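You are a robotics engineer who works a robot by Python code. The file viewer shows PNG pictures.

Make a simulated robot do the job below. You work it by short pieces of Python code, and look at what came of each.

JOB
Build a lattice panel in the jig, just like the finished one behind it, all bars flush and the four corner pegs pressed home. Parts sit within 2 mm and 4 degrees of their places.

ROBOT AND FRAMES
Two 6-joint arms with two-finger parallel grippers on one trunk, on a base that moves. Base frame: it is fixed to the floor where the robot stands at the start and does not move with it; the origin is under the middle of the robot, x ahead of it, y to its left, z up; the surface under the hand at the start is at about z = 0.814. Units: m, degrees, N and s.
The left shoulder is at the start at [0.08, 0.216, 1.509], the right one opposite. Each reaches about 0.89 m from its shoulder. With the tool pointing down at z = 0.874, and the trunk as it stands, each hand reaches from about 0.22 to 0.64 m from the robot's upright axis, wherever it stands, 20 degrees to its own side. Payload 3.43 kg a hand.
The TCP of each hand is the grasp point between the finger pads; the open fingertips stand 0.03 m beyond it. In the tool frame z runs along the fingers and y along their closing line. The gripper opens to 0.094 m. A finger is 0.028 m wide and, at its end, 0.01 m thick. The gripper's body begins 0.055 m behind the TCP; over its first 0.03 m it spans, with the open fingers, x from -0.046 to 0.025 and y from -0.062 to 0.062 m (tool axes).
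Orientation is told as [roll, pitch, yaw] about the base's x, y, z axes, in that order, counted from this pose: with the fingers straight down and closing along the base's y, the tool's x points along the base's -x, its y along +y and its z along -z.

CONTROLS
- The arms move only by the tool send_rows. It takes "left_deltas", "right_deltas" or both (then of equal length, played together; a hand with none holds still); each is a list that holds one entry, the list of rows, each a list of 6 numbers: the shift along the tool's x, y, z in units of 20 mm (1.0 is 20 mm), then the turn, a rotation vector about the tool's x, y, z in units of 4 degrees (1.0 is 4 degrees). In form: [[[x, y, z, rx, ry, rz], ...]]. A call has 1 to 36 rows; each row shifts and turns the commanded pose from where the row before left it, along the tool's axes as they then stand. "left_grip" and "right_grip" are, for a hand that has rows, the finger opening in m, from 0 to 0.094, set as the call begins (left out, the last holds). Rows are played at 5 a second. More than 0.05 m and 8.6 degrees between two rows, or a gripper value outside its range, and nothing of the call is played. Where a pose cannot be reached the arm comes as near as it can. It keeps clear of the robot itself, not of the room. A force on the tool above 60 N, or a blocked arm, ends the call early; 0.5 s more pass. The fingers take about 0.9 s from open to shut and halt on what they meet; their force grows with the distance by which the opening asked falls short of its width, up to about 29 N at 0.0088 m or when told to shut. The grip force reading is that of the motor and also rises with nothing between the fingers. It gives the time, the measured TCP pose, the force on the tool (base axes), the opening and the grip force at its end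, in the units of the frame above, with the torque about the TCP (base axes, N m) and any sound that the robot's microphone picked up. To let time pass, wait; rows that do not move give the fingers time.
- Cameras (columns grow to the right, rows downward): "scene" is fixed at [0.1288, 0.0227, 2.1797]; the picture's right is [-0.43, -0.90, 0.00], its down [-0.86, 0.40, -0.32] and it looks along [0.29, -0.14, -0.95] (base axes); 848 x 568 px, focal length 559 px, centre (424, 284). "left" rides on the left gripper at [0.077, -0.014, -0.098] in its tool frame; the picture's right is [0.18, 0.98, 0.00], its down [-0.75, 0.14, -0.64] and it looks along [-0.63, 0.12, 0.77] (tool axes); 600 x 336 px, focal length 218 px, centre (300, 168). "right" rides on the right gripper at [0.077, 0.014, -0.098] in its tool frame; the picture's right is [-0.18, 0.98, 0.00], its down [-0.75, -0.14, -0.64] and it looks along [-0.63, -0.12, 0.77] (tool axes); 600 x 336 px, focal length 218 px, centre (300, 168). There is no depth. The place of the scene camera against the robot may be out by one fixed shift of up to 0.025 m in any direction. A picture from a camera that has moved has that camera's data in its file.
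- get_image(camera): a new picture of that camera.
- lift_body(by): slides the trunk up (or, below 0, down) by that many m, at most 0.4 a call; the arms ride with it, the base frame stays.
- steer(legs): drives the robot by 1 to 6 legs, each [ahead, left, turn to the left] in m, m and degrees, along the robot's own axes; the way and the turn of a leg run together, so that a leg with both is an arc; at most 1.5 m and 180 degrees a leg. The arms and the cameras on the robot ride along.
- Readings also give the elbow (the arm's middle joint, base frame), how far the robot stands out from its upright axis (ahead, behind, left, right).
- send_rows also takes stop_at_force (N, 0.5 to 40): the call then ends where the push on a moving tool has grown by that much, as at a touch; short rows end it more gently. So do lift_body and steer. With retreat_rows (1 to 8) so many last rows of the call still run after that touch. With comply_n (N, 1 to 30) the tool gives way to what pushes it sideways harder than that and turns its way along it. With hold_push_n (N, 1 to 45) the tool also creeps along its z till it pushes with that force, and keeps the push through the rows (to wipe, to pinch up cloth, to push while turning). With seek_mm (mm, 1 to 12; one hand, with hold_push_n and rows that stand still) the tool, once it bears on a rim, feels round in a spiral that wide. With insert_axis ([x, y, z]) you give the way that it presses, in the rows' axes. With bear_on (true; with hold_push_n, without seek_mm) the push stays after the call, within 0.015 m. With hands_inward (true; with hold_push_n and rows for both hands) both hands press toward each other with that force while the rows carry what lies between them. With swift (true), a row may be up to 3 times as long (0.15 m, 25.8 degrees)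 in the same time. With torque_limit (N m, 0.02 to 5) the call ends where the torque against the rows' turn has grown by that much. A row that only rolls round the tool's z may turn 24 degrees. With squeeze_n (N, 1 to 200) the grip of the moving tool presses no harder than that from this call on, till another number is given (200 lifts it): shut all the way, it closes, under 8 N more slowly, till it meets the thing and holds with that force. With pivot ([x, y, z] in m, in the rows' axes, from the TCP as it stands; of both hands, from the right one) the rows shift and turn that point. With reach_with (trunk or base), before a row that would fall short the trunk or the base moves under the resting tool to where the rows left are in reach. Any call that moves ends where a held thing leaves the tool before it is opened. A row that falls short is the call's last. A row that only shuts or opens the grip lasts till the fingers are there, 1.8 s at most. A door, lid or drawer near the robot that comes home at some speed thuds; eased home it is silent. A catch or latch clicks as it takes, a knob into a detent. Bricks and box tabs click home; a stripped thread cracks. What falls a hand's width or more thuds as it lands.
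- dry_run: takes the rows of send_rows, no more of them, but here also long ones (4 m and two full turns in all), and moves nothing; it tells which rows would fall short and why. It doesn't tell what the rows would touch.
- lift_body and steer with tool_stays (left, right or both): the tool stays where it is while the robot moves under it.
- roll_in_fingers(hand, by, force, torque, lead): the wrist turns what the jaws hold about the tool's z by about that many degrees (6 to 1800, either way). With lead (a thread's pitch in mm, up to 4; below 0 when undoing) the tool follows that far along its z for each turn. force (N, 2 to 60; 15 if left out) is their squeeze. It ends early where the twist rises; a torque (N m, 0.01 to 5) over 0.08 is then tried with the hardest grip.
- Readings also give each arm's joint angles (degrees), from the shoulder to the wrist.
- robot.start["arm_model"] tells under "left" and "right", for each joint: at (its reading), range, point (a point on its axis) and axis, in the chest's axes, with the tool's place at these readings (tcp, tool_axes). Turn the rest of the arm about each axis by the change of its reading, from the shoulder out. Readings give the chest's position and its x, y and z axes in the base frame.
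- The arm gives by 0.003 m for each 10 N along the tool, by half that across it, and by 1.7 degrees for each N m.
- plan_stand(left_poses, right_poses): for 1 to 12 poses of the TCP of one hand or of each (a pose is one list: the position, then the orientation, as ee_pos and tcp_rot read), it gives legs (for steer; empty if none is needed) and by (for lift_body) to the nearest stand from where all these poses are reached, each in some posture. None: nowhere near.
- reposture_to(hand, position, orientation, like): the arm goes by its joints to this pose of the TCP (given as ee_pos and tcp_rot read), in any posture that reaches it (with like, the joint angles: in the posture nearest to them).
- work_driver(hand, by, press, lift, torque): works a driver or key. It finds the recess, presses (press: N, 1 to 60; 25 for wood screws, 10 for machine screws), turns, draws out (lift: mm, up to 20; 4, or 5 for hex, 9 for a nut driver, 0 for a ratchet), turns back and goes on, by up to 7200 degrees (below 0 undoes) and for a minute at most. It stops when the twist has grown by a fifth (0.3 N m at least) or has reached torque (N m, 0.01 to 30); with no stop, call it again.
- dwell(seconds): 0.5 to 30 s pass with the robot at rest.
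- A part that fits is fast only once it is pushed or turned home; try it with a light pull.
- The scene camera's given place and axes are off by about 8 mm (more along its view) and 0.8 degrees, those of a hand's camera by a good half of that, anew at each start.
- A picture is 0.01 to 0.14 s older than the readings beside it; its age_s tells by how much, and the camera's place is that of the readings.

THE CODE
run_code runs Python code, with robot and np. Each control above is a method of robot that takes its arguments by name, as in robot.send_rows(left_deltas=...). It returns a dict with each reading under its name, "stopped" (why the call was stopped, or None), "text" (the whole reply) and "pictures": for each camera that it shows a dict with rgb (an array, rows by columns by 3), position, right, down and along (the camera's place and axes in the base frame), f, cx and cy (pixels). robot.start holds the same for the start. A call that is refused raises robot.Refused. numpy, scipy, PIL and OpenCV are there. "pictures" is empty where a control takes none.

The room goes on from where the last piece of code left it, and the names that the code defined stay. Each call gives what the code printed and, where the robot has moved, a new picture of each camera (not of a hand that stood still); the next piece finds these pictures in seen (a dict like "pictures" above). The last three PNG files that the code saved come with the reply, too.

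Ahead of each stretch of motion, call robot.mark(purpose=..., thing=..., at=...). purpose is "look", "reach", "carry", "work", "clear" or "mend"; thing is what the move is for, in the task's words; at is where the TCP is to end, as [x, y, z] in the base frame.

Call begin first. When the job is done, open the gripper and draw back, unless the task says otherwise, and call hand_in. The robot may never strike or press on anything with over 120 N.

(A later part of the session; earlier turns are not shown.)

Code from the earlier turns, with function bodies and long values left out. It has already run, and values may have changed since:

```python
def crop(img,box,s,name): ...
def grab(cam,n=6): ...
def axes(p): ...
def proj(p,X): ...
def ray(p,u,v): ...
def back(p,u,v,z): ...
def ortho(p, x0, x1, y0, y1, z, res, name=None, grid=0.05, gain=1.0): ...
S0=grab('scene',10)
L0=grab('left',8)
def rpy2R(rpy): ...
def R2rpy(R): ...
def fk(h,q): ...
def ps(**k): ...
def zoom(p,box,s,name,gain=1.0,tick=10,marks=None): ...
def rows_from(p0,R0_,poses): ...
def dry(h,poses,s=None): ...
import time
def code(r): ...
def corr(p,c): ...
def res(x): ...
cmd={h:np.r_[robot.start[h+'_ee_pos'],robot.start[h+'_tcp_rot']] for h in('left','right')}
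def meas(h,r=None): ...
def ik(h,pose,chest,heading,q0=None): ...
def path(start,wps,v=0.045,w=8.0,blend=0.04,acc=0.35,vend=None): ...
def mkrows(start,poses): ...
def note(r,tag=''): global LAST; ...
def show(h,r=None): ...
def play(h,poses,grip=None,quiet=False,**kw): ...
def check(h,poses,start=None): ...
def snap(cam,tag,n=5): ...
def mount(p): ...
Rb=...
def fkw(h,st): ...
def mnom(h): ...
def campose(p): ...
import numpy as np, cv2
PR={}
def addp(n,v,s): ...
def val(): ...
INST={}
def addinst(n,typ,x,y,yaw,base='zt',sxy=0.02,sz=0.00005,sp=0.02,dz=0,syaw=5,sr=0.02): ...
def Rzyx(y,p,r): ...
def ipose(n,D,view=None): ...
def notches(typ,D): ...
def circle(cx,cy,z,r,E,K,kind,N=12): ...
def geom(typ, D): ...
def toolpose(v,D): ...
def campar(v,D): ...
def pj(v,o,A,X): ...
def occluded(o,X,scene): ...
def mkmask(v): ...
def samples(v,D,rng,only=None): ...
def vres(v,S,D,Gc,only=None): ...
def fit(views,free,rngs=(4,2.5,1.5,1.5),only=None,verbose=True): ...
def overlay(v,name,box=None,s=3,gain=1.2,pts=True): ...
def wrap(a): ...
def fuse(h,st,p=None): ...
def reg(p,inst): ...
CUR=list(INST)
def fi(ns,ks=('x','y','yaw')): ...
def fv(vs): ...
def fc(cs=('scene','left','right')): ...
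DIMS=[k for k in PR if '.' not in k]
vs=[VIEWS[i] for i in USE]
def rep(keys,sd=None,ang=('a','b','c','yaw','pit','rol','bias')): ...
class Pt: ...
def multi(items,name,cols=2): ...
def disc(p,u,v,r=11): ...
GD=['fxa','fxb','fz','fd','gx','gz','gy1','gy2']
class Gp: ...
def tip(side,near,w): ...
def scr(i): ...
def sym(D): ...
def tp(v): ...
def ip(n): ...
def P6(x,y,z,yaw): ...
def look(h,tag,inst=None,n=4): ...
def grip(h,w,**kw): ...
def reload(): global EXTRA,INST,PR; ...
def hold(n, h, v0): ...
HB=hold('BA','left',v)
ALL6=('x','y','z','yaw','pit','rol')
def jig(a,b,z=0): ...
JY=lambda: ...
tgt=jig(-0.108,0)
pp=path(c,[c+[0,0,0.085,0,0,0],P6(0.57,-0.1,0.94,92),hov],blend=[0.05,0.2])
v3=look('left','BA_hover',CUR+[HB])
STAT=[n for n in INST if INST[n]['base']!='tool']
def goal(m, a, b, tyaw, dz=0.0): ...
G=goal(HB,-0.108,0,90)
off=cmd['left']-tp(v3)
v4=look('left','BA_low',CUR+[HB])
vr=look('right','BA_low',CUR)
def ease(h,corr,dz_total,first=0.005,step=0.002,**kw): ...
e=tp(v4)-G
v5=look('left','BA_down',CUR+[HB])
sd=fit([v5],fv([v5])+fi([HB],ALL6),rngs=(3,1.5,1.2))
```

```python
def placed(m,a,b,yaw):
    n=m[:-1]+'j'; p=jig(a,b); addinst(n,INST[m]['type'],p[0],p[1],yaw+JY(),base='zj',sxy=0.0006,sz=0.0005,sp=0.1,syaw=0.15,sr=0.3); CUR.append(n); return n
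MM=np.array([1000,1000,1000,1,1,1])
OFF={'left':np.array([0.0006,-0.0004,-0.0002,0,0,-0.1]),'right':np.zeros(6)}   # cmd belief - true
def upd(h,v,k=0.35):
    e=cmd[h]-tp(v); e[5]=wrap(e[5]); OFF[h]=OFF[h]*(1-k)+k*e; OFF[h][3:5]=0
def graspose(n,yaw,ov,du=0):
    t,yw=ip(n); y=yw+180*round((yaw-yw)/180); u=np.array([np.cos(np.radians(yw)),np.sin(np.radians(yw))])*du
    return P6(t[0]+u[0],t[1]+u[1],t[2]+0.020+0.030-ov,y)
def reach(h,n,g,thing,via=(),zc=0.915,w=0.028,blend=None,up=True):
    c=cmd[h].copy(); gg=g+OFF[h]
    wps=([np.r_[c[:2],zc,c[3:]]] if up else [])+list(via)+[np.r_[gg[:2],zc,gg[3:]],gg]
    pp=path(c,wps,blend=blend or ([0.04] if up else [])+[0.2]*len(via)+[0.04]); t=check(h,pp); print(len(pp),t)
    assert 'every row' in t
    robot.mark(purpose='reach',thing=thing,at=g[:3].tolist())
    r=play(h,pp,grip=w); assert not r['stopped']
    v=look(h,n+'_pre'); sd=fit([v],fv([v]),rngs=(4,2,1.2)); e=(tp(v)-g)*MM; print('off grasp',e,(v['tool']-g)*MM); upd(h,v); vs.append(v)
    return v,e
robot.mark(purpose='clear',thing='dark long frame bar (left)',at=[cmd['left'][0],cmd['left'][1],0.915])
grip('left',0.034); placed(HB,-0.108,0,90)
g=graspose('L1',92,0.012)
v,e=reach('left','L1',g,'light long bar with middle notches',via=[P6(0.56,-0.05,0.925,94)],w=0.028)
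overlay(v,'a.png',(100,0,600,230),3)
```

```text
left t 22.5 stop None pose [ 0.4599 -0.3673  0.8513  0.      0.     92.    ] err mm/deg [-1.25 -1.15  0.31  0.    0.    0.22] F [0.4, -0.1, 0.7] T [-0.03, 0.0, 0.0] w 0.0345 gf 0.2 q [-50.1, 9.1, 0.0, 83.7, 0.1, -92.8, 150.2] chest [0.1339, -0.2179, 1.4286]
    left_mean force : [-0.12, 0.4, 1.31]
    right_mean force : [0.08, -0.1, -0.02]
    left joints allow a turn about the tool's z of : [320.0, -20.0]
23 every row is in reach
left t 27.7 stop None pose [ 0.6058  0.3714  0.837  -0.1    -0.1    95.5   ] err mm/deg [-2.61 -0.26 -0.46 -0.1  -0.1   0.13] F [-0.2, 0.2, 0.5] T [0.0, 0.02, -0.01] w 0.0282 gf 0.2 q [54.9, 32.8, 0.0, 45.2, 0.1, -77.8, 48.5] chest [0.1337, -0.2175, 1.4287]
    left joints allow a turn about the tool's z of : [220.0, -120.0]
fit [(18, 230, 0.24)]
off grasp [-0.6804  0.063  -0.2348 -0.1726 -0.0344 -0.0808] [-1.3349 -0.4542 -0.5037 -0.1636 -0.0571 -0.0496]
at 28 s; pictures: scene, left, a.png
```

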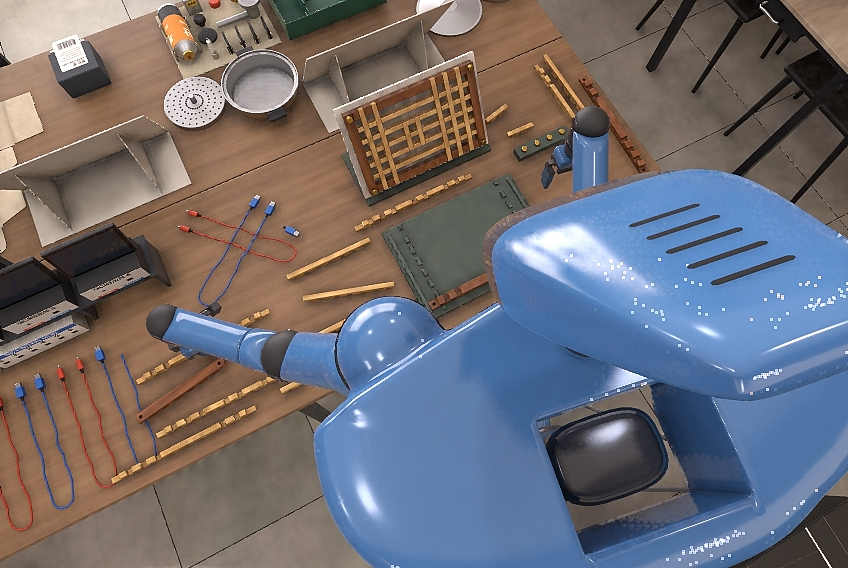

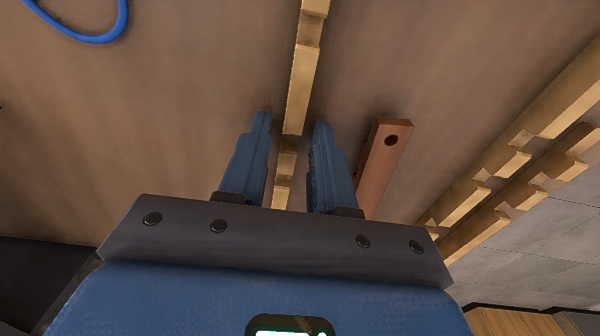

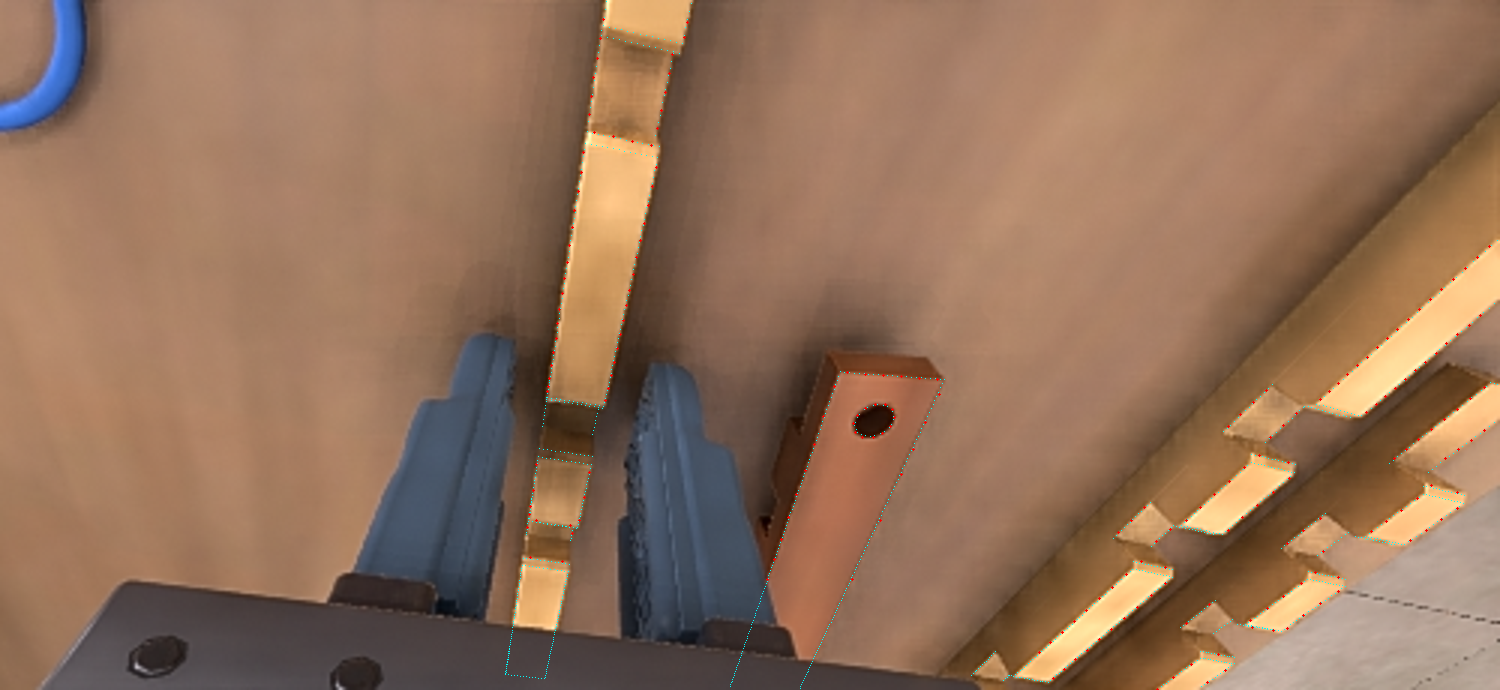

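```python
def carry(h,m,a,b,tyaw,thing,via=(),zc=0.92,dz=0.016,blend=None):
    G=goal(m,a,b,tyaw); c=cmd[h].copy(); gg=G+OFF[h]
    wps=[np.r_[c[:2],zc,c[3:]]]+list(via)+[np.r_[gg[:2],zc,gg[3:]],gg+[0,0,dz,0,0,0]]
    pp=path(c,wps,blend=blend or [0.04]+[0.2]*len(via)+[0.035]); t=check(h,pp); print(len(pp),t)
    assert 'every row' in t
    robot.mark(purpose='carry',thing=thing,at=G[:3].tolist())
    r=play(h,pp); assert not r['stopped']
    v=look(h,m+'_low',CUR+[m]); sd=fit([v],fv([v])+fi([m],ALL6),rngs=(3,1.5,1.2)); rep(fi([m],ALL6),sd); rep(fv([v]),sd)
    G=goal(m,a,b,tyaw); e=tp(v)-G; print('off goal',e*MM,(v['tool']-G)*MM,'cmd',(cmd[h]-OFF[h]-G)*MM); upd(h,v); vs.append(v)
    return v,G,e
r=grip('left',0.0); HB=hold('L1','left',v)
v,G,e=carry('left',HB,-0.035,0,90,'light long bar with middle notches',via=[P6(0.58,-0.05,0.925,93)])
overlay(v,'a.png',(0,0,600,230),2.6)
```

```text
left t 28.9 stop None pose [ 0.6059  0.3711  0.8365 -0.1    -0.1    95.5   ] err mm/deg [-2.51 -0.56 -0.96 -0.1  -0.1   0.13] F [0.9, 0.0, -0.7] T [0.04, 0.0, 0.02] w 0.0116 gf 28.8 q [54.9, 32.8, 0.0, 45.1, 0.1, -77.7, 48.5] chest [0.1338, -0.2174, 1.4287]
    left_mean force : [0.11, -0.07, 0.33]
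    right_mean force : [0.22, -0.23, 0.12]
    left joints allow a turn about the tool's z of : [220.0, -120.0]
held L1 offset mm [ -0.1492  -0.5577 -37.7669]
22 every row is in reach
left t 33.8 stop None pose [ 0.5322 -0.3634  0.8652 -0.1    -0.2    91.9   ] err mm/deg [-2.06  0.54 -1.76 -0.1  -0.2  -0.03] F [-0.3, -0.1, 0.0] T [0.02, 0.0, 0.0] w 0.0116 gf 28.7 q [-42.3, 15.7, 0.0, 77.3, -0.1, -93.1, 142.4] chest [0.1338, -0.218, 1.4287]
    left joints allow a turn about the tool's z of : [310.0, -30.0]
fit [(19, 206, 0.2)]
L1h.x 0.61~0.17; L1h.y -0.20~0.12; L1h.z -37.35~0.31; L1h.yaw -0.00~0.09; L1h.pit 0.15~0.24; L1h.rol 0.13~0.25
v19.x 0.18~0.10; v19.y -0.62~0.11; v19.z 1.16~0.09; v19.a -0.01~0.03; v19.b -0.02~0.03; v19.c -0.02~0.03
off goal [-0.9559  0.247  15.237  -0.0697 -0.17   -0.0467] [-1.1312  0.864  14.075  -0.0451 -0.1789 -0.0286] cmd [ 0.1689  0.7682 16.4129  0.      0.     -0.004 ]
at 34 s; pictures: scene, left, a.png
```

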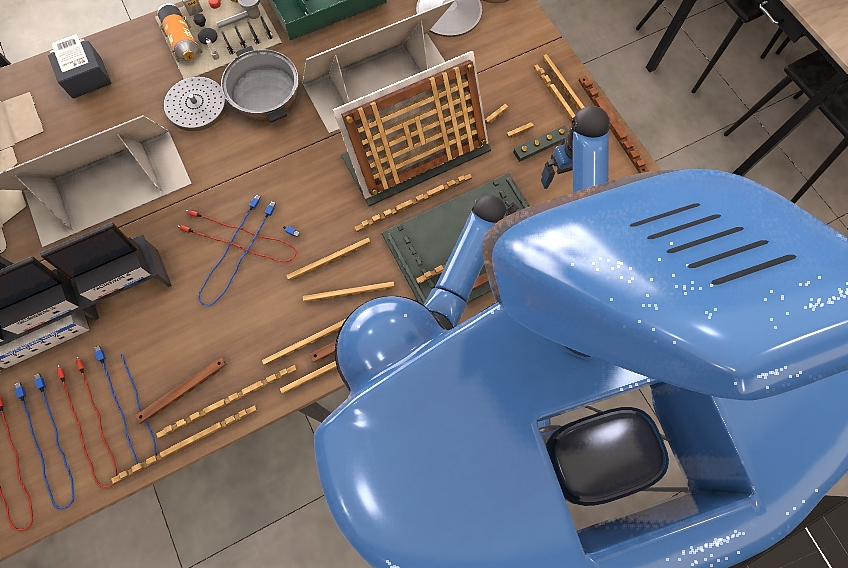

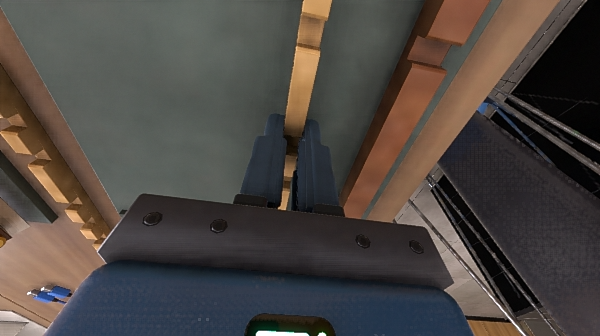

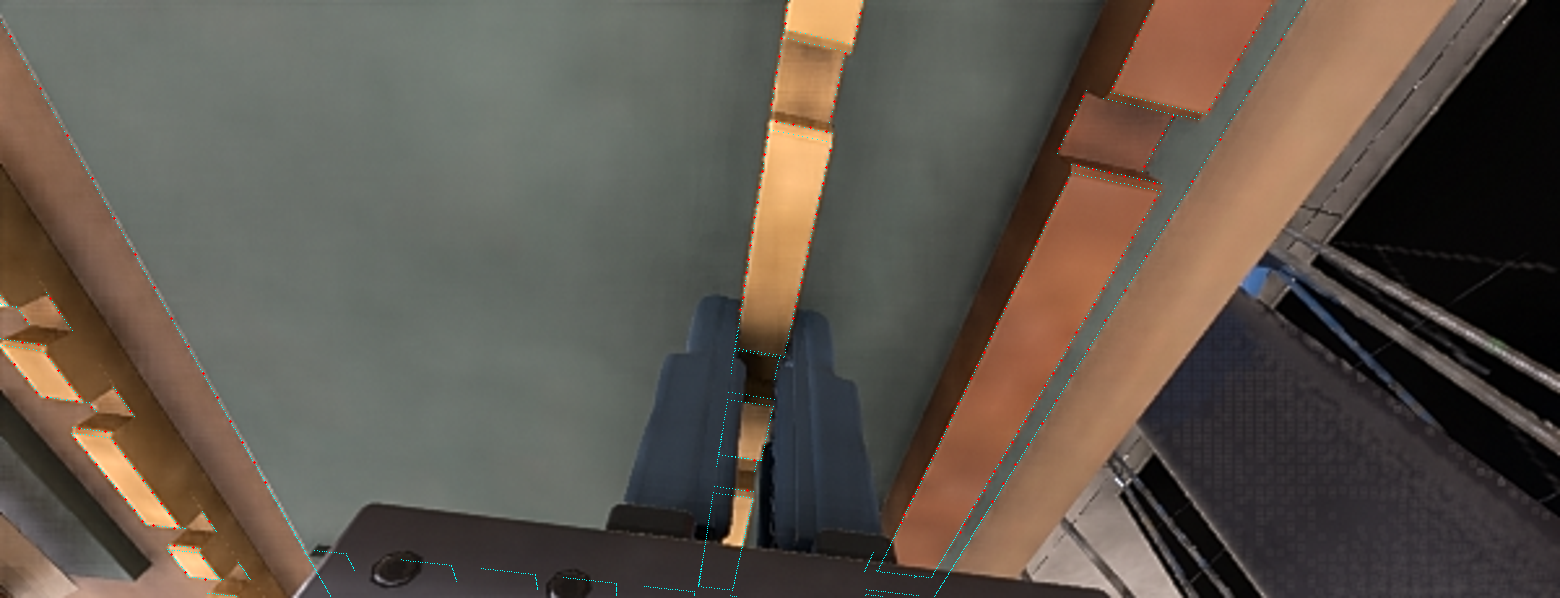

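```python
for h in OFF: OFF[h][:]=0
def upd(h,v,k=0.8):
    e=tp(v)-cmd[h]; e[5]=wrap(e[5]); cmd[h]=cmd[h]+k*e
def seat(h,m,G,over=0.001,force=8,first=0.005,step=0.002):
    c=cmd[h].copy(); corr=G-c; dz=-corr[2]+over; corr[2]=0
    r=ease(h,corr,dz,first=first,step=step,stop_at_force=force)
    v=look(h,m+'_down',CUR+[m]); sd=fit([v],fv([v])+fi([m],ALL6),rngs=(3,1.5,1.2)); rep(fi([m],ALL6))
    e=(tp(v)-G)*MM; print('off goal',e,(v['tool']-G)*MM)
    t,R=ipose(m,val(),v); tj,Rj=ipose('J',val()); print('part in jig frame mm',Rj.T@(t-tj)*1000)
    return r,v,e
upd('left',v,0.9)
r,v,e=seat('left',HB,G)
```

```text
left t 35.9 stop None pose [ 0.5336 -0.3638  0.8519  0.3     0.1    91.9   ] err mm/deg [ 0.35  0.49  2.24  0.3   0.1  -0.11] F [-1.4, -0.5, 0.2] T [0.11, 0.01, 0.01] w 0.0116 gf 29.2 q [-42.0, 16.2, 0.0, 74.0, 0.3, -90.3, 142.1] chest [0.1336, -0.2177, 1.4287]
    left_mean force : [-0.72, -0.84, 0.67]
    right_mean force : [-0.54, 0.53, -0.58]
    left joints allow a turn about the tool's z of : [310.0, -30.0]
fit [(20, 199, 0.16)]
L1h.x 0.61; L1h.y -0.19; L1h.z -37.42; L1h.yaw -0.03; L1h.pit 0.13; L1h.rol 0.11
off goal [ 0.3923  0.1202  0.4474  0.2779  0.0779 -0.0299] [ 0.4002  0.453   0.2979  0.2743  0.0724 -0.0287]
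part in jig frame mm [-34.7898   0.0569   0.3757]
at 36 s; pictures: scene, left
```

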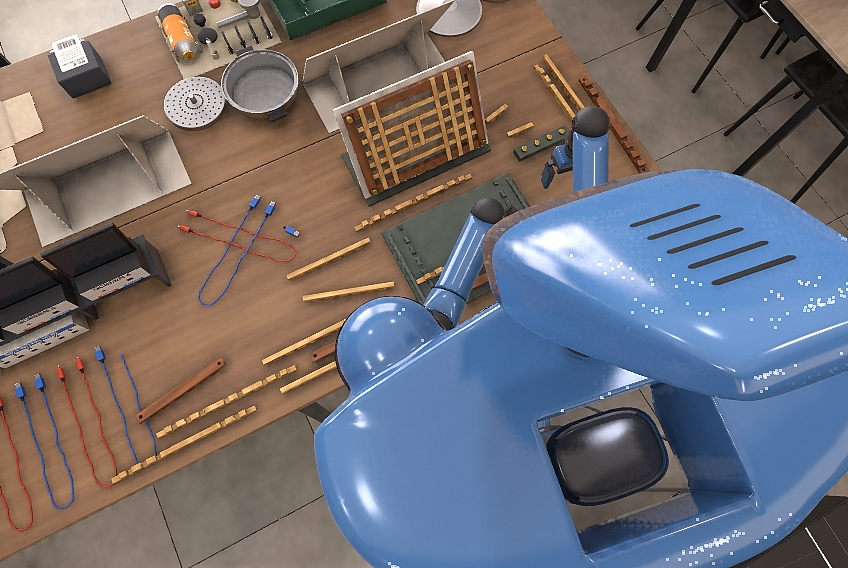

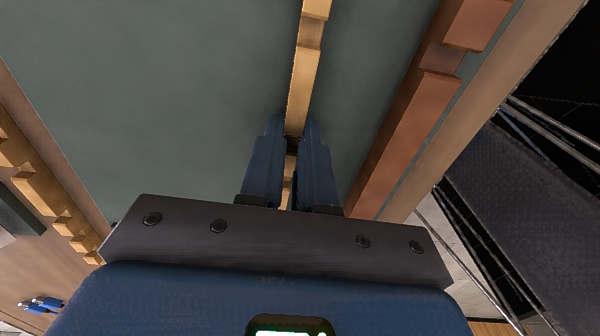

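```python
def release(h,m,a,b,yaw,w,thing,zc=0.915):
    robot.mark(purpose='clear',thing=thing,at=[cmd[h][0],cmd[h][1],zc])
    grip(h,w); return placed(m,a,b,yaw)
upd('left',v,0.5)
release('left',HB,-0.035,0,90,0.028,'light long bar with middle notches')
g=graspose('L3',92,0.012)
v,e=reach('left','L3',g,'light long bar with middle notches',via=[P6(0.55,0.0,0.925,92)],w=0.028)
assert np.abs(e[:3]).max()<3
r=grip('left',0.0); HB=hold('L3','left',v)
v,G,e=carry('left',HB,0.0,0,-90,'light long bar with middle notches',via=[P6(0.57,0.0,0.93,2)])
overlay(v,'a.png',(0,0,600,230),2.6)
```

```text
left t 36.9 stop None pose [ 0.5341 -0.3633  0.8515  0.3     0.1    91.9   ] err mm/deg [ 0.65  0.93  1.11  0.16  0.06 -0.09] F [-0.5, -1.0, 0.9] T [0.02, 0.0, 0.02] w 0.0286 gf 0.0 q [-42.0, 16.2, 0.0, 73.9, 0.3, -90.2, 142.1] chest [0.1338, -0.2176, 1.4287]
    left_mean force : [-0.65, -0.67, 0.3]
    right_mean force : [-0.09, 0.12, 0.21]
    left joints allow a turn about the tool's z of : [310.0, -30.0]
22 every row is in reach
left t 41.7 stop None pose [ 0.4528  0.3666  0.8369 -0.1     0.1    92.    ] err mm/deg [ 0.52  1.34 -0.76 -0.1   0.1   0.06] F [-0.1, 0.0, -0.7] T [0.02, 0.0, 0.01] w 0.0286 gf 0.0 q [69.3, 13.0, 0.0, 75.8, 0.1, -88.9, 30.8] chest [0.1336, -0.2173, 1.4287]
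    left joints allow a turn about the tool's z of : [200.0, -140.0]
fit [(21, 149, 0.4)]
off grasp [ 0.419   0.3424 -1.238  -0.0394  0.1346  0.071 ] [ 0.3958  0.5482 -1.7335 -0.0565  0.1372  0.0742]
left t 42.4 stop None pose [ 0.4529  0.3666  0.8365 -0.1     0.1    92.    ] err mm/deg [ 0.28  1.07 -0.17 -0.07 -0.01  0.  ] F [-0.2, -0.5, -0.3] T [0.0, -0.01, 0.02] w 0.0113 gf 29.1 q [69.3, 13.1, 0.0, 75.7, 0.1, -88.9, 30.8] chest [0.1337, -0.2175, 1.4287]
    left_mean force : [-0.1, -0.05, 0.03]
    right_mean force : [0.2, -0.27, -0.44]
    left joints allow a turn about the tool's z of : [200.0, -140.0]
held L3 offset mm [ -0.2411   0.456  -36.7623]
28 every row is in reach
left t 48.4 stop None pose [  0.5666  -0.3619   0.8653   0.2      0.     -87.9   ] err mm/deg [-1.81  0.79 -0.77  0.2   0.    0.1 ] F [0.1, 0.2, 0.4] T [0.01, 0.02, 0.0] w 0.0112 gf 29.0 q [-39.1, 19.6, 0.0, 71.4, -0.1, -91.0, -40.8] chest [0.1337, -0.2178, 1.4287]
    left joints allow a turn about the tool's z of : [130.0, -210.0]
fit [(22, 269, 0.24)]
L3h.x -0.45~0.26; L3h.y -0.11~0.11; L3h.z -35.98~0.41; L3h.yaw 180.06~0.09; L3h.pit -0.22~0.28; L3h.rol -0.13~0.26
v22.x 0.52~0.05; v22.y -0.77~0.11; v22.z 0.71~0.05; v22.a -0.03~0.03; v22.b -0.02~0.02; v22.c -0.03~0.03
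off goal [-1.4155 -0.4651 15.7416  0.146  -0.005   0.0708] [-1.94    0.3    15.0308  0.1257  0.0297  0.0967] cmd [-0.1161  0.2007 16.7836  0.      0.      0.0603]
at 48 s; pictures: scene, left, a.png
```

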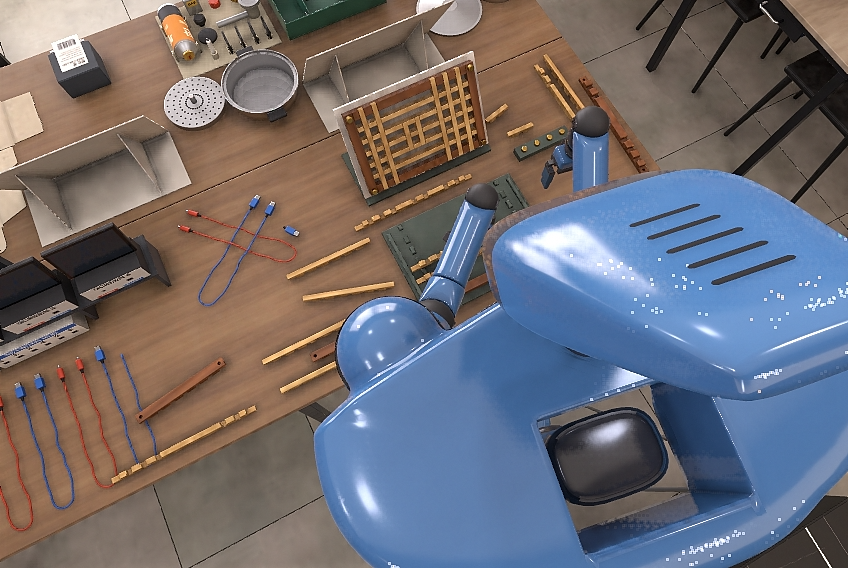

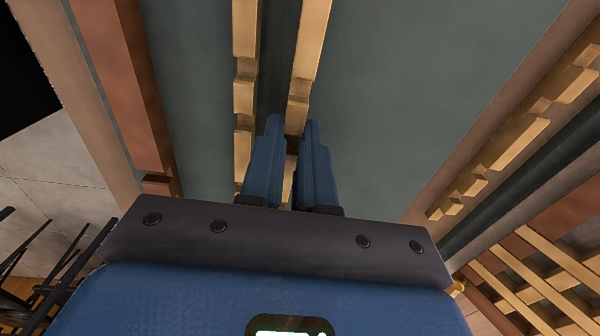

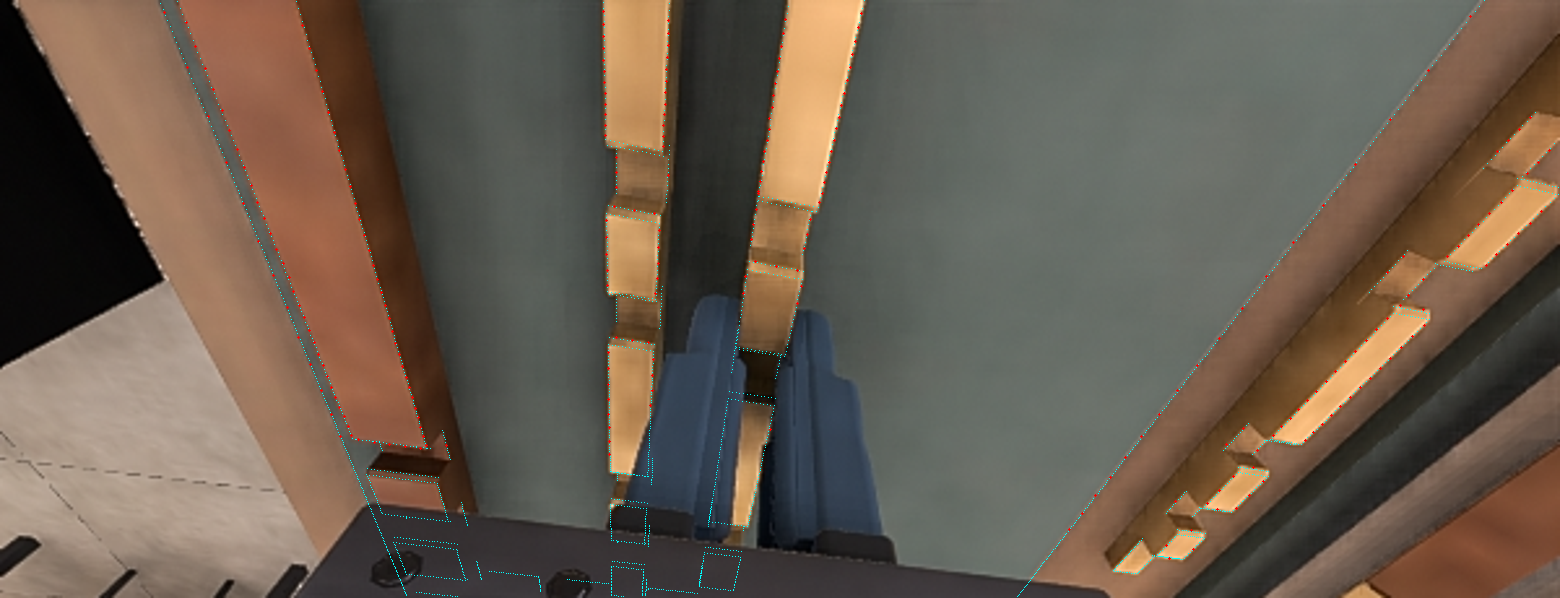

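```python
def refit(rngs=(1.5,1.2),views=None):
    V_=views or vs; ns=sorted({n for v in V_ for n in v['inst']}); fr=[]
    for n in ns: fr+=fi([n],ALL6) if (INST[n]['base']!='zt' and n!='J') else fi([n])
    t0=time.time(); sd=fit(V_,fr+fc()+DIMS+GD+fv(V_),rngs=rngs,verbose=False); print('refit %.0fs'%(time.time()-t0)); return sd
def injig(ns):
    D=val(); tj,Rj=ipose('J',D)
    for n in ns:
        t,R=ipose(n,D); print('  ',n,np.round(Rj.T@(t-tj)*1000,2),'yaw %.2f pit %.2f rol %.2f'%(D[n+'.yaw']-D['J.yaw'],D[n+'.pit'],D[n+'.rol']))
PR[HB+'.z'][2]=0.0003
sd=refit(); rep(DIMS,sd); rep(fc(['left']),sd); rep(fi(['J']),sd); rep(fi([HB],ALL6),sd); injig(['BAj','L1j'])
G=goal(HB,0,0,-90); print((tp(v)-G)*MM); upd('left',v,0.5)
r,v,e=seat('left',HB,G)
```

```text
refit 4s
zt 798.58~0.43; zj 812.12~0.46; H 20.38~0.08; w 12.08~0.04; W 21.78~0.05; Lb 359.51~0.24; Lc 237.47~0.21; Ls 81.54~0.59; nw 12.85~0.09; ch 1.37~0.10; lap 22.39~0.13; rh 4.09~0.03; n1 133.98~0.14; n2 99.19~0.15; n3 35.18~0.13; n4 0.15~0.16; n5 -63.74~0.14; n6 -98.65~0.17; n7 -133.65~0.25; p 35.07~0.10; Jx 278.74~0.27; Jy 398.20~0.28; jg 12.23~0.40; jt 12.50~0.73; jc 149.05~0.12; jw 11.50~0.36; jh 7.31~0.78; si 181.39~0.45; so 190.91~0.66; sl 249.51~2.11; sh 4.85~1.65; ph 12.00~4.00; pr 6.00~2.00
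left.x 3.43~0.18; left.y 6.16~0.09; left.z -2.22~0.42; left.a 0.38~0.03; left.b 0.25~0.03; left.c -0.05~0.02; left.bias 0.08~0.02
J.x 568.24~0.18; J.y -362.30~0.18; J.yaw 1.99~0.04
L3h.x -0.51~0.34; L3h.y -0.09~0.13; L3h.z -36.58~0.28; L3h.yaw 180.04~0.09; L3h.pit -0.14~0.28; L3h.rol -0.12~0.26
   BAj [-107.79    0.18    0.19] yaw 90.06 pit -0.01 rol -0.30
   L1j [-35.01   0.07  -0.1 ] yaw 90.01 pit 0.01 rol -0.09
[-1.4687 -0.2375 15.9929  0.1503  0.0019  0.0723]
left t 50.8 stop stopped in row 9 (left hand): the force on the tool changed by as much as was asked; the commanded pose now lies on the row's line, as far along as the tool got pose [  0.5675  -0.362    0.8527   0.      -0.3    -88.    ] err mm/deg [-0.85  0.82  5.    0.   -0.3   0.05] F [0.3, 0.2, -1.1] T [-0.02, -0.02, -0.02] w 0.0112 gf 28.6 q [-38.8, 20.0, 0.0, 68.7, 0.1, -88.6, -41.1] chest [0.1338, -0.2175, 1.4286]
    left joints allow a turn about the tool's z of : [130.0, -210.0]
    stopped in row 9 (left hand) : the force on the tool changed by as much as was asked; the commanded pose now lies on the row's line, as far along as the tool got
fit [(23, 251, 0.19)]
L3h.x -0.56; L3h.y -0.10; L3h.z -36.65; L3h.yaw 180.03; L3h.pit -0.09; L3h.rol -0.08
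off goal [ 0.0213 -0.0205  3.2711 -0.0194 -0.2582  0.06  ] [-0.079   0.1276  3.4159 -0.0066 -0.2236  0.0714]
part in jig frame mm [-0.0089 -0.1376  3.1938]
at 51 s; pictures: scene, left
```

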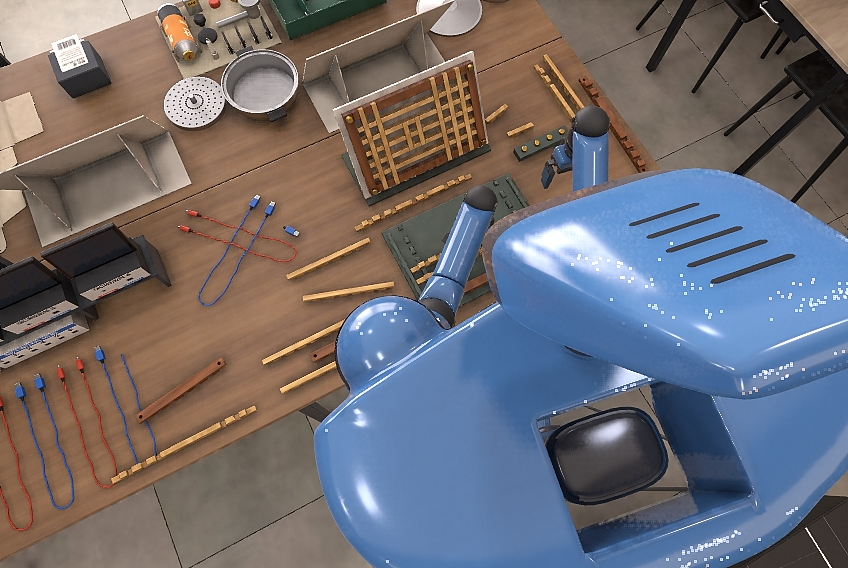

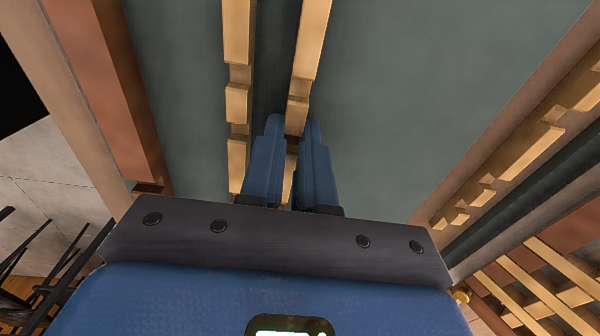

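```python
addp('zt',0.800,0.0001); addp('zj',0.814,0.0001); PR['fz'][2]=0.0015
cmd['left']=tp(v)
c=cmd['left'].copy(); tgt=np.r_[G[:2],0.8498,0,0,G[5]]
r=play('left',[0.5*(c+tgt),tgt,tgt,tgt])
v=look('left',HB+'_down2',CUR+[HB]); print(v['tool'])
sd=refit(); rep(['zt','zj','H','fz'],sd); rep(fc(['left','right']),sd); rep(fi(['J']),sd)
sd=fit([v],fv([v]),rngs=(3,1.5,1.2)); t,R=ipose(HB,val(),v); tj,Rj=ipose('J',val()); print('part in jig frame mm',Rj.T@(t-tj)*1000,tp(v))
```

```text
left t 51.7 stop None pose [  0.5697  -0.3632   0.8514   0.       0.2    -88.2   ] err mm/deg [ 1.35 -0.38  1.6   0.    0.2  -0.15] F [-0.7, 0.4, -1.2] T [0.01, 0.09, 0.17] w 0.0112 gf 29.0 q [-39.0, 20.2, 0.0, 68.1, -0.1, -88.4, -41.1] chest [0.1336, -0.2177, 1.4287]
    left_mean force : [-1.45, 0.51, -0.32]
    right_mean force : [-0.46, 0.26, -0.26]
    left joints allow a turn about the tool's z of : [130.0, -210.0]
[  0.5686  -0.3631   0.8511   0.023    0.1498 -88.1926]
refit 6s
zt 800.02~0.09; zj 813.91~0.09; H 20.42~0.07; fz 29.17~0.74
left.x 3.46~0.18; left.y 6.12~0.09; left.z -3.63~0.18; left.a 0.38~0.03; left.b 0.25~0.03; left.c -0.05~0.02; left.bias 0.08~0.02; right.x -3.02~0.20; right.y -2.02~0.14; right.z 1.93~0.19; right.a -0.14~0.05; right.b 0.00~0.04; right.c 0.22~0.03; right.bias 0.09~0.02
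J.x 568.18~0.17; J.y -362.29~0.18; J.yaw 2.00~0.04
fit [(24, 247, 0.2)]
part in jig frame mm [-0.1173 -0.6457  0.7817] [  0.5681  -0.3631   0.8511   0.0255   0.1404 -88.1695]
at 52 s; pictures: scene
```

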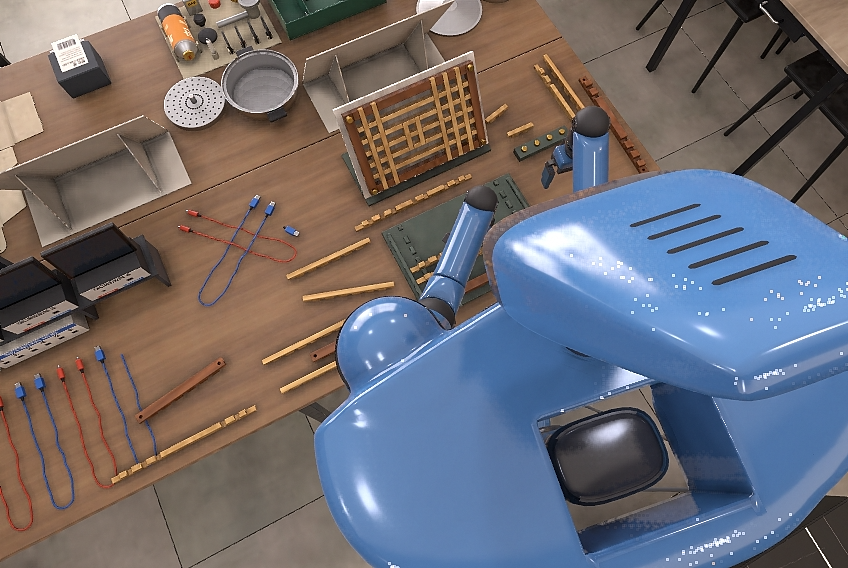

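```python
upd('left',v,0.5)
release('left',HB,0,0,90,0.028,'light long bar with middle notches')
g=graspose('L4',-88,0.012)
v,e=reach('left','L4',g,'plain light long bar',via=[P6(0.58,0.1,0.925,-88)],w=0.028)
assert np.abs(e[:3]).max()<3
r=grip('left',0.0); HB=hold('L4','left',v); PR[HB+'.z'][2]=0.00025
v,G,e=carry('left',HB,-0.070,0,90,'plain light long bar',via=[P6(0.58,0.08,0.93,2)])
overlay(v,'a.png',(0,0,600,230),2.6)
```

```text
left t 52.5 stop None pose [  0.5693  -0.363    0.8506   0.       0.2    -88.1   ] err mm/deg [ 1.08 -0.05  0.15 -0.01  0.13  0.01] F [-0.1, 0.2, 0.8] T [0.01, 0.02, 0.03] w 0.0285 gf 0.0 q [-38.9, 20.3, 0.0, 68.0, -0.1, -88.4, -41.1] chest [0.1339, -0.2176, 1.4287]
    left_mean force : [-0.85, 0.09, -0.12]
    right_mean force : [0.24, -0.13, -0.11]
    left joints allow a turn about the tool's z of : [130.0, -210.0]
26 every row is in reach
left t 58.2 stop None pose [  0.4014   0.4905   0.8401   0.       0.     -87.6   ] err mm/deg [ 1.48  1.03  2.08  0.    0.   -0.13] F [0.6, -0.7, 0.2] T [0.01, 0.0, -0.01] w 0.0285 gf 0.0 q [80.7, 32.6, 0.0, 46.0, -0.1, -78.4, -160.3] chest [0.1336, -0.2171, 1.4287]
    left joints allow a turn about the tool's z of : [10.0, -330.0]
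fit [(25, 115, 0.37)]
off grasp [ 2.367   2.4246  1.2666 -0.0478  0.0727 -0.1584] [ 1.7931  2.0339  1.6262 -0.0173  0.0779 -0.1872]
left t 58.9 stop None pose [  0.4011   0.4907   0.8399  -0.1      0.     -87.6   ] err mm/deg [-0.71 -0.71  0.87 -0.06 -0.06  0.  ] F [-0.5, 0.6, -0.5] T [0.02, -0.03, 0.03] w 0.011 gf 28.7 q [80.7, 32.4, 0.0, 46.3, -0.1, -78.5, -160.3] chest [0.1337, -0.2174, 1.4287]
    left_mean force : [-0.22, 0.19, 0.18]
    right_mean force : [0.17, 0.34, -0.14]
    left joints allow a turn about the tool's z of : [10.0, -330.0]
held L4 offset mm [  2.3745  -2.4324 -39.2657]
28 every row is in reach
left t 65.0 stop None pose [ 0.4968 -0.3702  0.8688  0.1     0.     91.9   ] err mm/deg [-1.5  -3.1  -0.37  0.1   0.   -0.1 ] F [-0.2, -0.8, 0.2] T [-0.02, 0.01, 0.0] w 0.0109 gf 28.9 q [-46.2, 12.8, 0.0, 81.9, 0.1, -94.7, 146.3] chest [0.1338, -0.2178, 1.4287]
    left joints allow a turn about the tool's z of : [310.0, -20.0]
fit [(26, 296, 0.22)]
L4h.x 1.17~0.18; L4h.y -0.13~0.11; L4h.z -39.24~0.24; L4h.yaw 0.00~0.07; L4h.pit -0.01~0.27; L4h.rol 0.08~0.25
v26.x -0.53~0.04; v26.y 0.84~0.07; v26.z -0.69~0.07; v26.a 0.03~0.03; v26.b -0.04~0.03; v26.c 0.02~0.02
off goal [-1.2704 -3.0238 14.5805  0.0495  0.0018 -0.0101] [-0.7375 -3.8673 15.2745  0.0862  0.0315 -0.0271] cmd [ 0.1717 -1.1964 16.0219  0.      0.      0.0025]
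at 65 s; pictures: scene, left, a.png
```

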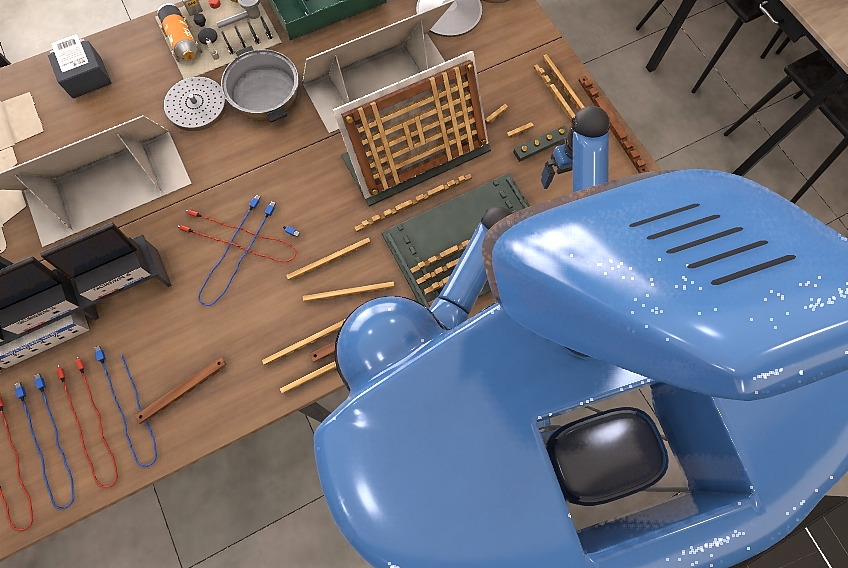

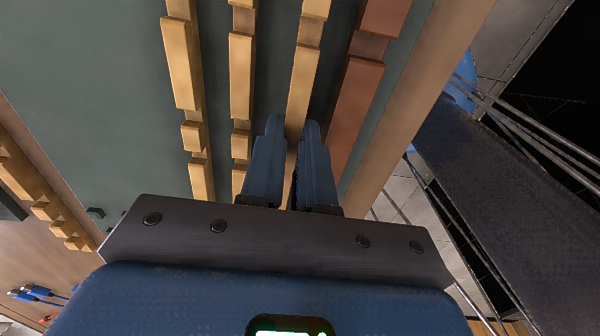

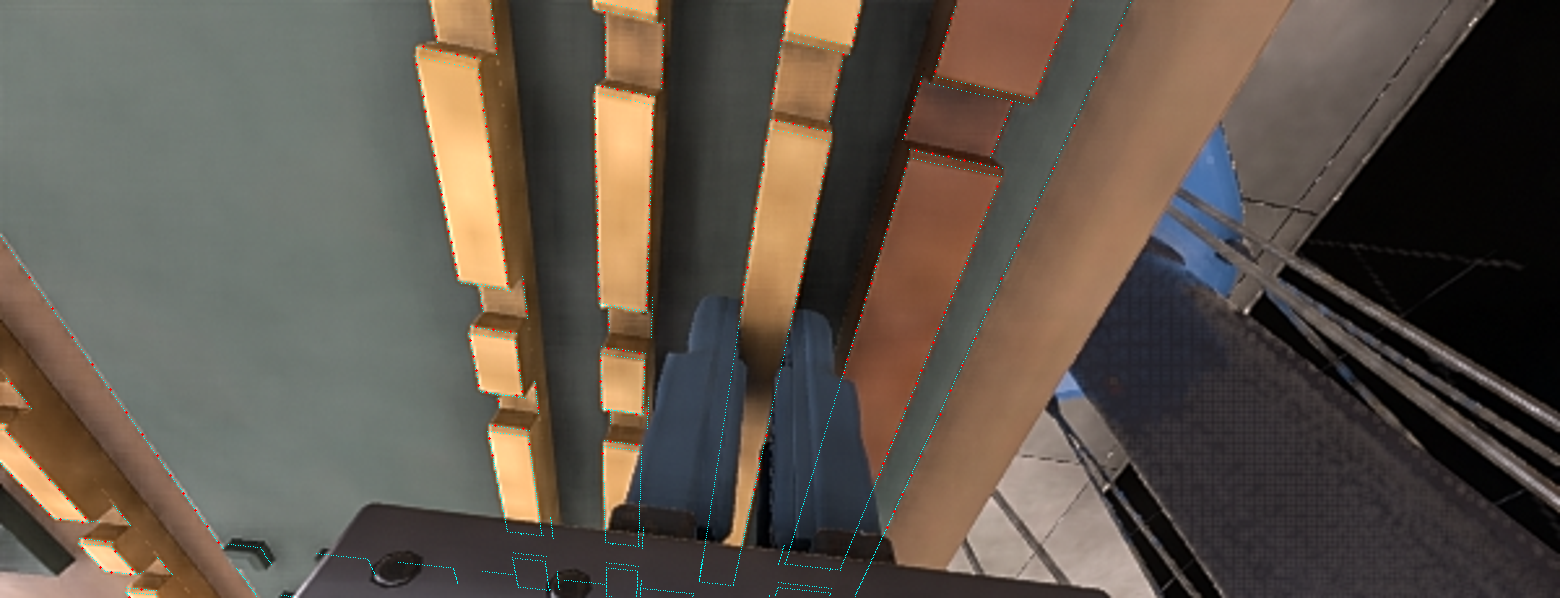

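```python
upd('left',v,0.5)
r,v,e=seat('left',HB,G,first=0.004)
```

```text
left t 67.1 stop None pose [ 0.4991 -0.366   0.8544  0.3     0.     92.1   ] err mm/deg [ 0.97 -0.1   2.25  0.3   0.    0.11] F [-3.7, 0.7, 1.6] T [-0.09, 0.08, 0.03] w 0.0109 gf 28.9 q [-45.7, 12.7, 0.0, 79.3, 0.3, -92.2, 145.7] chest [0.133, -0.2176, 1.4304]
    left_mean force : [-3.52, -0.1, 1.01]
    right_mean force : [0.52, 0.34, -0.06]
    left joints allow a turn about the tool's z of : [310.0, -20.0]
fit [(27, 297, 0.21)]
L4h.x 1.17; L4h.y -0.13; L4h.z -39.27; L4h.yaw 0.02; L4h.pit -0.04; L4h.rol 0.08
off goal [ 0.2347  0.2396  0.1782  0.2749  0.003  -0.0209] [ 0.5466  0.1682  1.2699  0.3259  0.0035 -0.0055]
part in jig frame mm [-69.9441   0.2244   0.1532]
at 67 s; pictures: scene, left
```

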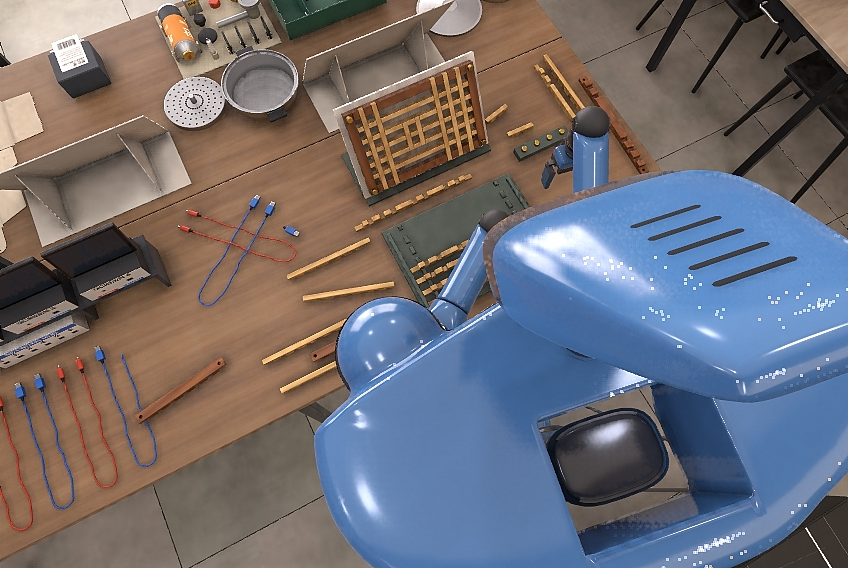

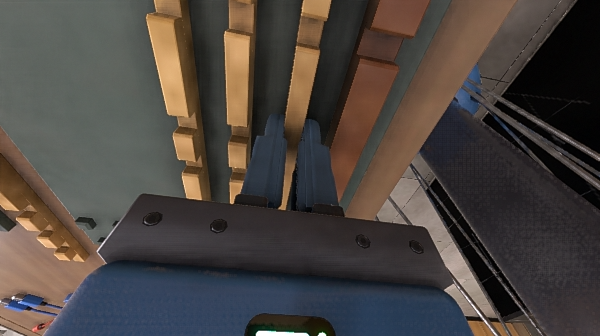

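```python
def vray(v,uv):
    o,A=campar(v,val()); d=np.array([(uv[0]-v['cx'])/v['f'],(uv[1]-v['cy'])/v['f'],1])@A; return o,d/np.linalg.norm(d)
def tri(*obs):
    M=np.zeros((3,3));b=np.zeros(3)
    for v,uv in obs:
        o,d=vray(v,uv); Pm=np.eye(3)-np.outer(d,d); M+=Pm;b+=Pm@o
    return np.linalg.solve(M,b)
def vback(v,uv,z):
    o,d=vray(v,uv); return o+d*(z-o[2])/d[2]
print('bottom-left peg',tri((L0,(117.5,125.5)),(S0,(374.2,191.7))))
print('top-left peg',tri((L0,(63,254.5)),(S0,(349.2,119.7))))
print('top-left white',tri((L0,(92,272)),(S0,(333,110))))
print('base corner',tri((L0,(146,111)),(S0,(369,206))))
print('base right',vback(S0,(491,150),0.80),'top right white',vback(S0,(473,52),1.04))
for uv in [(331.5,186.7),(305.8,193.3),(282.4,199.3),(260,205)]: pass
print('pegs',[tri((Rb,a),(S0,b)) for a,b in zip([(330.8,186.8),(305.9,193.5),(282.3,199.5),(260,205.2)],[(524.4,148.4),(536.9,142.6),(549.3,136.9),(561.9,131.1)])])
```

```text
bottom-left peg [ 0.7982 -0.1837  0.8558]
top-left peg [ 0.9059 -0.1805  1.0421]
top-left white [ 0.9453 -0.1545  1.047 ]
base corner [ 0.7909 -0.1605  0.8038]
base right [ 0.8078 -0.5512  0.8   ] top right white [ 0.9616 -0.5456  1.04  ]
pegs [array([ 0.7584, -0.6282,  0.8275]), array([ 0.7602, -0.6702,  0.8274]), array([ 0.7618, -0.7121,  0.827 ]), array([ 0.7628, -0.7539,  0.8277])]
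at 67 s; pictures: none, as the robot has not moved
```

```python
release('left',HB,-0.070,0,90,0.026,'plain light long bar')
g=graspose('L2',92,0.012)
v,e=reach('left','L2',g,'light long bar in front of the model',w=0.026,zc=0.905)
assert np.abs(e[:3]).max()<3
r=grip('left',0.0); HB=hold('L2','left',v); PR[HB+'.z'][2]=0.00025
v,G,e=carry('left',HB,0.035,0,-90,'light long bar with middle notches',via=[P6(0.65,-0.30,0.925,68),P6(0.595,-0.335,0.925,0)],blend=[0.04,0.08,0.15,0.035])
overlay(v,'a.png',(0,0,600,230),2.6)
```

```text
left t 68.1 stop None pose [ 0.5006 -0.3651  0.8525  0.1     0.     92.    ] err mm/deg [2.47 0.8  0.35 0.1  0.   0.01] F [-0.5, 0.7, -0.7] T [0.03, 0.03, -0.03] w 0.0256 gf 0.0 q [-45.6, 12.7, 0.0, 79.3, 0.1, -92.0, 145.7] chest [0.1332, -0.2176, 1.4309]
    left_mean force : [-1.52, -0.07, 0.47]
    right_mean force : [-0.03, -0.16, -0.13]
    left joints allow a turn about the tool's z of : [310.0, -20.0]
11 left hand would fall short: row 11 (row 11: the arm is stretched; short by 0.007 m and 0.0 degrees; the last pose is in reach with the trunk moved by -0.15 m; with reach_with the robot looks for a place from which the rows are in reach)
Traceback (most recent call last):
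  File "code38", line 4, in <module>
    v,e=reach('left','L2',g,'light long bar in front of the model',w=0.026,zc=0.905)
        ~~~~~^^^^^^^^^^^^^^^^^^^^^^^^^^^^^^^^^^^^^^^^^^^^^^^^^^^^^^^^^^^^^^^^^^^^^^^
  File "code29", line 15, in reach
    assert 'every row' in t
           ^^^^^^^^^^^^^^^^
AssertionError
at 68 s; pictures: scene, left
```

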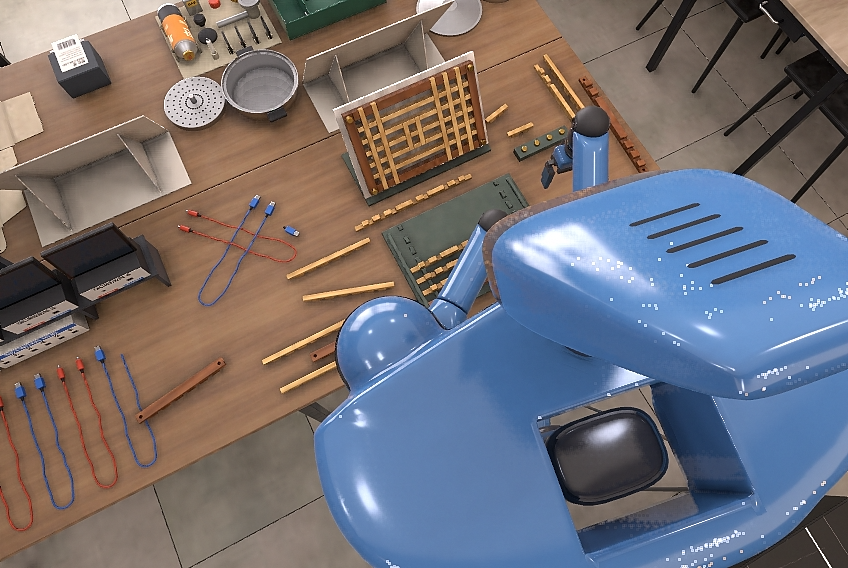

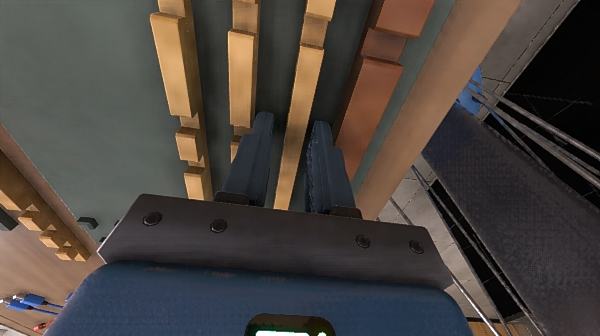

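```python
h='left'; g=graspose('L2',92,0.012); c=cmd[h].copy(); c[:2]=meas(h)[:2]*0.5+c[:2]*0.5; cmd[h]=c.copy(); dzl=0.035
pp=path(c,[np.r_[c[:2],0.905,c[3:]],np.r_[g[:2],0.905,g[3:]],g+[0,0,dzl,0,0,0]],blend=[0.035,0.03]); t=check(h,pp); print(len(pp),t); assert 'every row' in t
robot.mark(purpose='reach',thing='light long bar in front of the model',at=g[:3].tolist())
r=play(h,pp,grip=0.028); assert not r['stopped']
v=look(h,'L2_hover'); sd=fit([v],fv([v]),rngs=(4,2,1.2)); e=(tp(v)-g)*MM; print(e); vs.append(v); assert np.abs(e[:2]).max()<4
r=robot.lift_body(by=-dzl); note(r,'lift')
for hh in cmd: cmd[hh][2]-=dzl
show(h)
v=look(h,'L2_pre'); sd=fit([v],fv([v]),rngs=(4,2,1.2)); e=(tp(v)-g)*MM; print(e); vs.append(v); upd(h,v,0.5)
overlay(v,'a.png',(0,0,600,230),2.6)
```

```text
11 every row is in reach
left t 70.6 stop None pose [ 0.7485 -0.2778  0.8735  0.      0.1    91.9   ] err mm/deg [ 1.08  0.46  0.48  0.    0.1  -0.23] F [0.5, -0.5, 0.8] T [0.02, -0.01, 0.02] w 0.028 gf 0.0 q [-19.3, 40.8, 0.0, 37.5, 0.1, -78.2, 119.3] chest [0.1332, -0.2176, 1.4309]
    left joints allow a turn about the tool's z of : [290.0, -50.0]
fit [(28, 336, 0.36)]
[ 0.1203  0.7203 35.6209 -0.0292  0.1048 -0.151 ]
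left t 71.7 stop None pose [ 0.7471 -0.2764  0.8385  0.      0.1    91.9   ] err mm/deg [-0.32  1.86  0.48  0.    0.1  -0.23] F [0.5, -0.1, 0.7] T [0.0, -0.02, -0.01] w 0.028 gf 0.0 q [-19.3, 41.2, 0.0, 36.3, 0.1, -77.4, 119.3] chest [0.1343, -0.2173, 1.3971]
fit [(29, 249, 0.39)]
[ 0.4161  0.9181  0.532  -0.0684  0.0956 -0.1805]
at 72 s; pictures: scene, right, left, a.png
```

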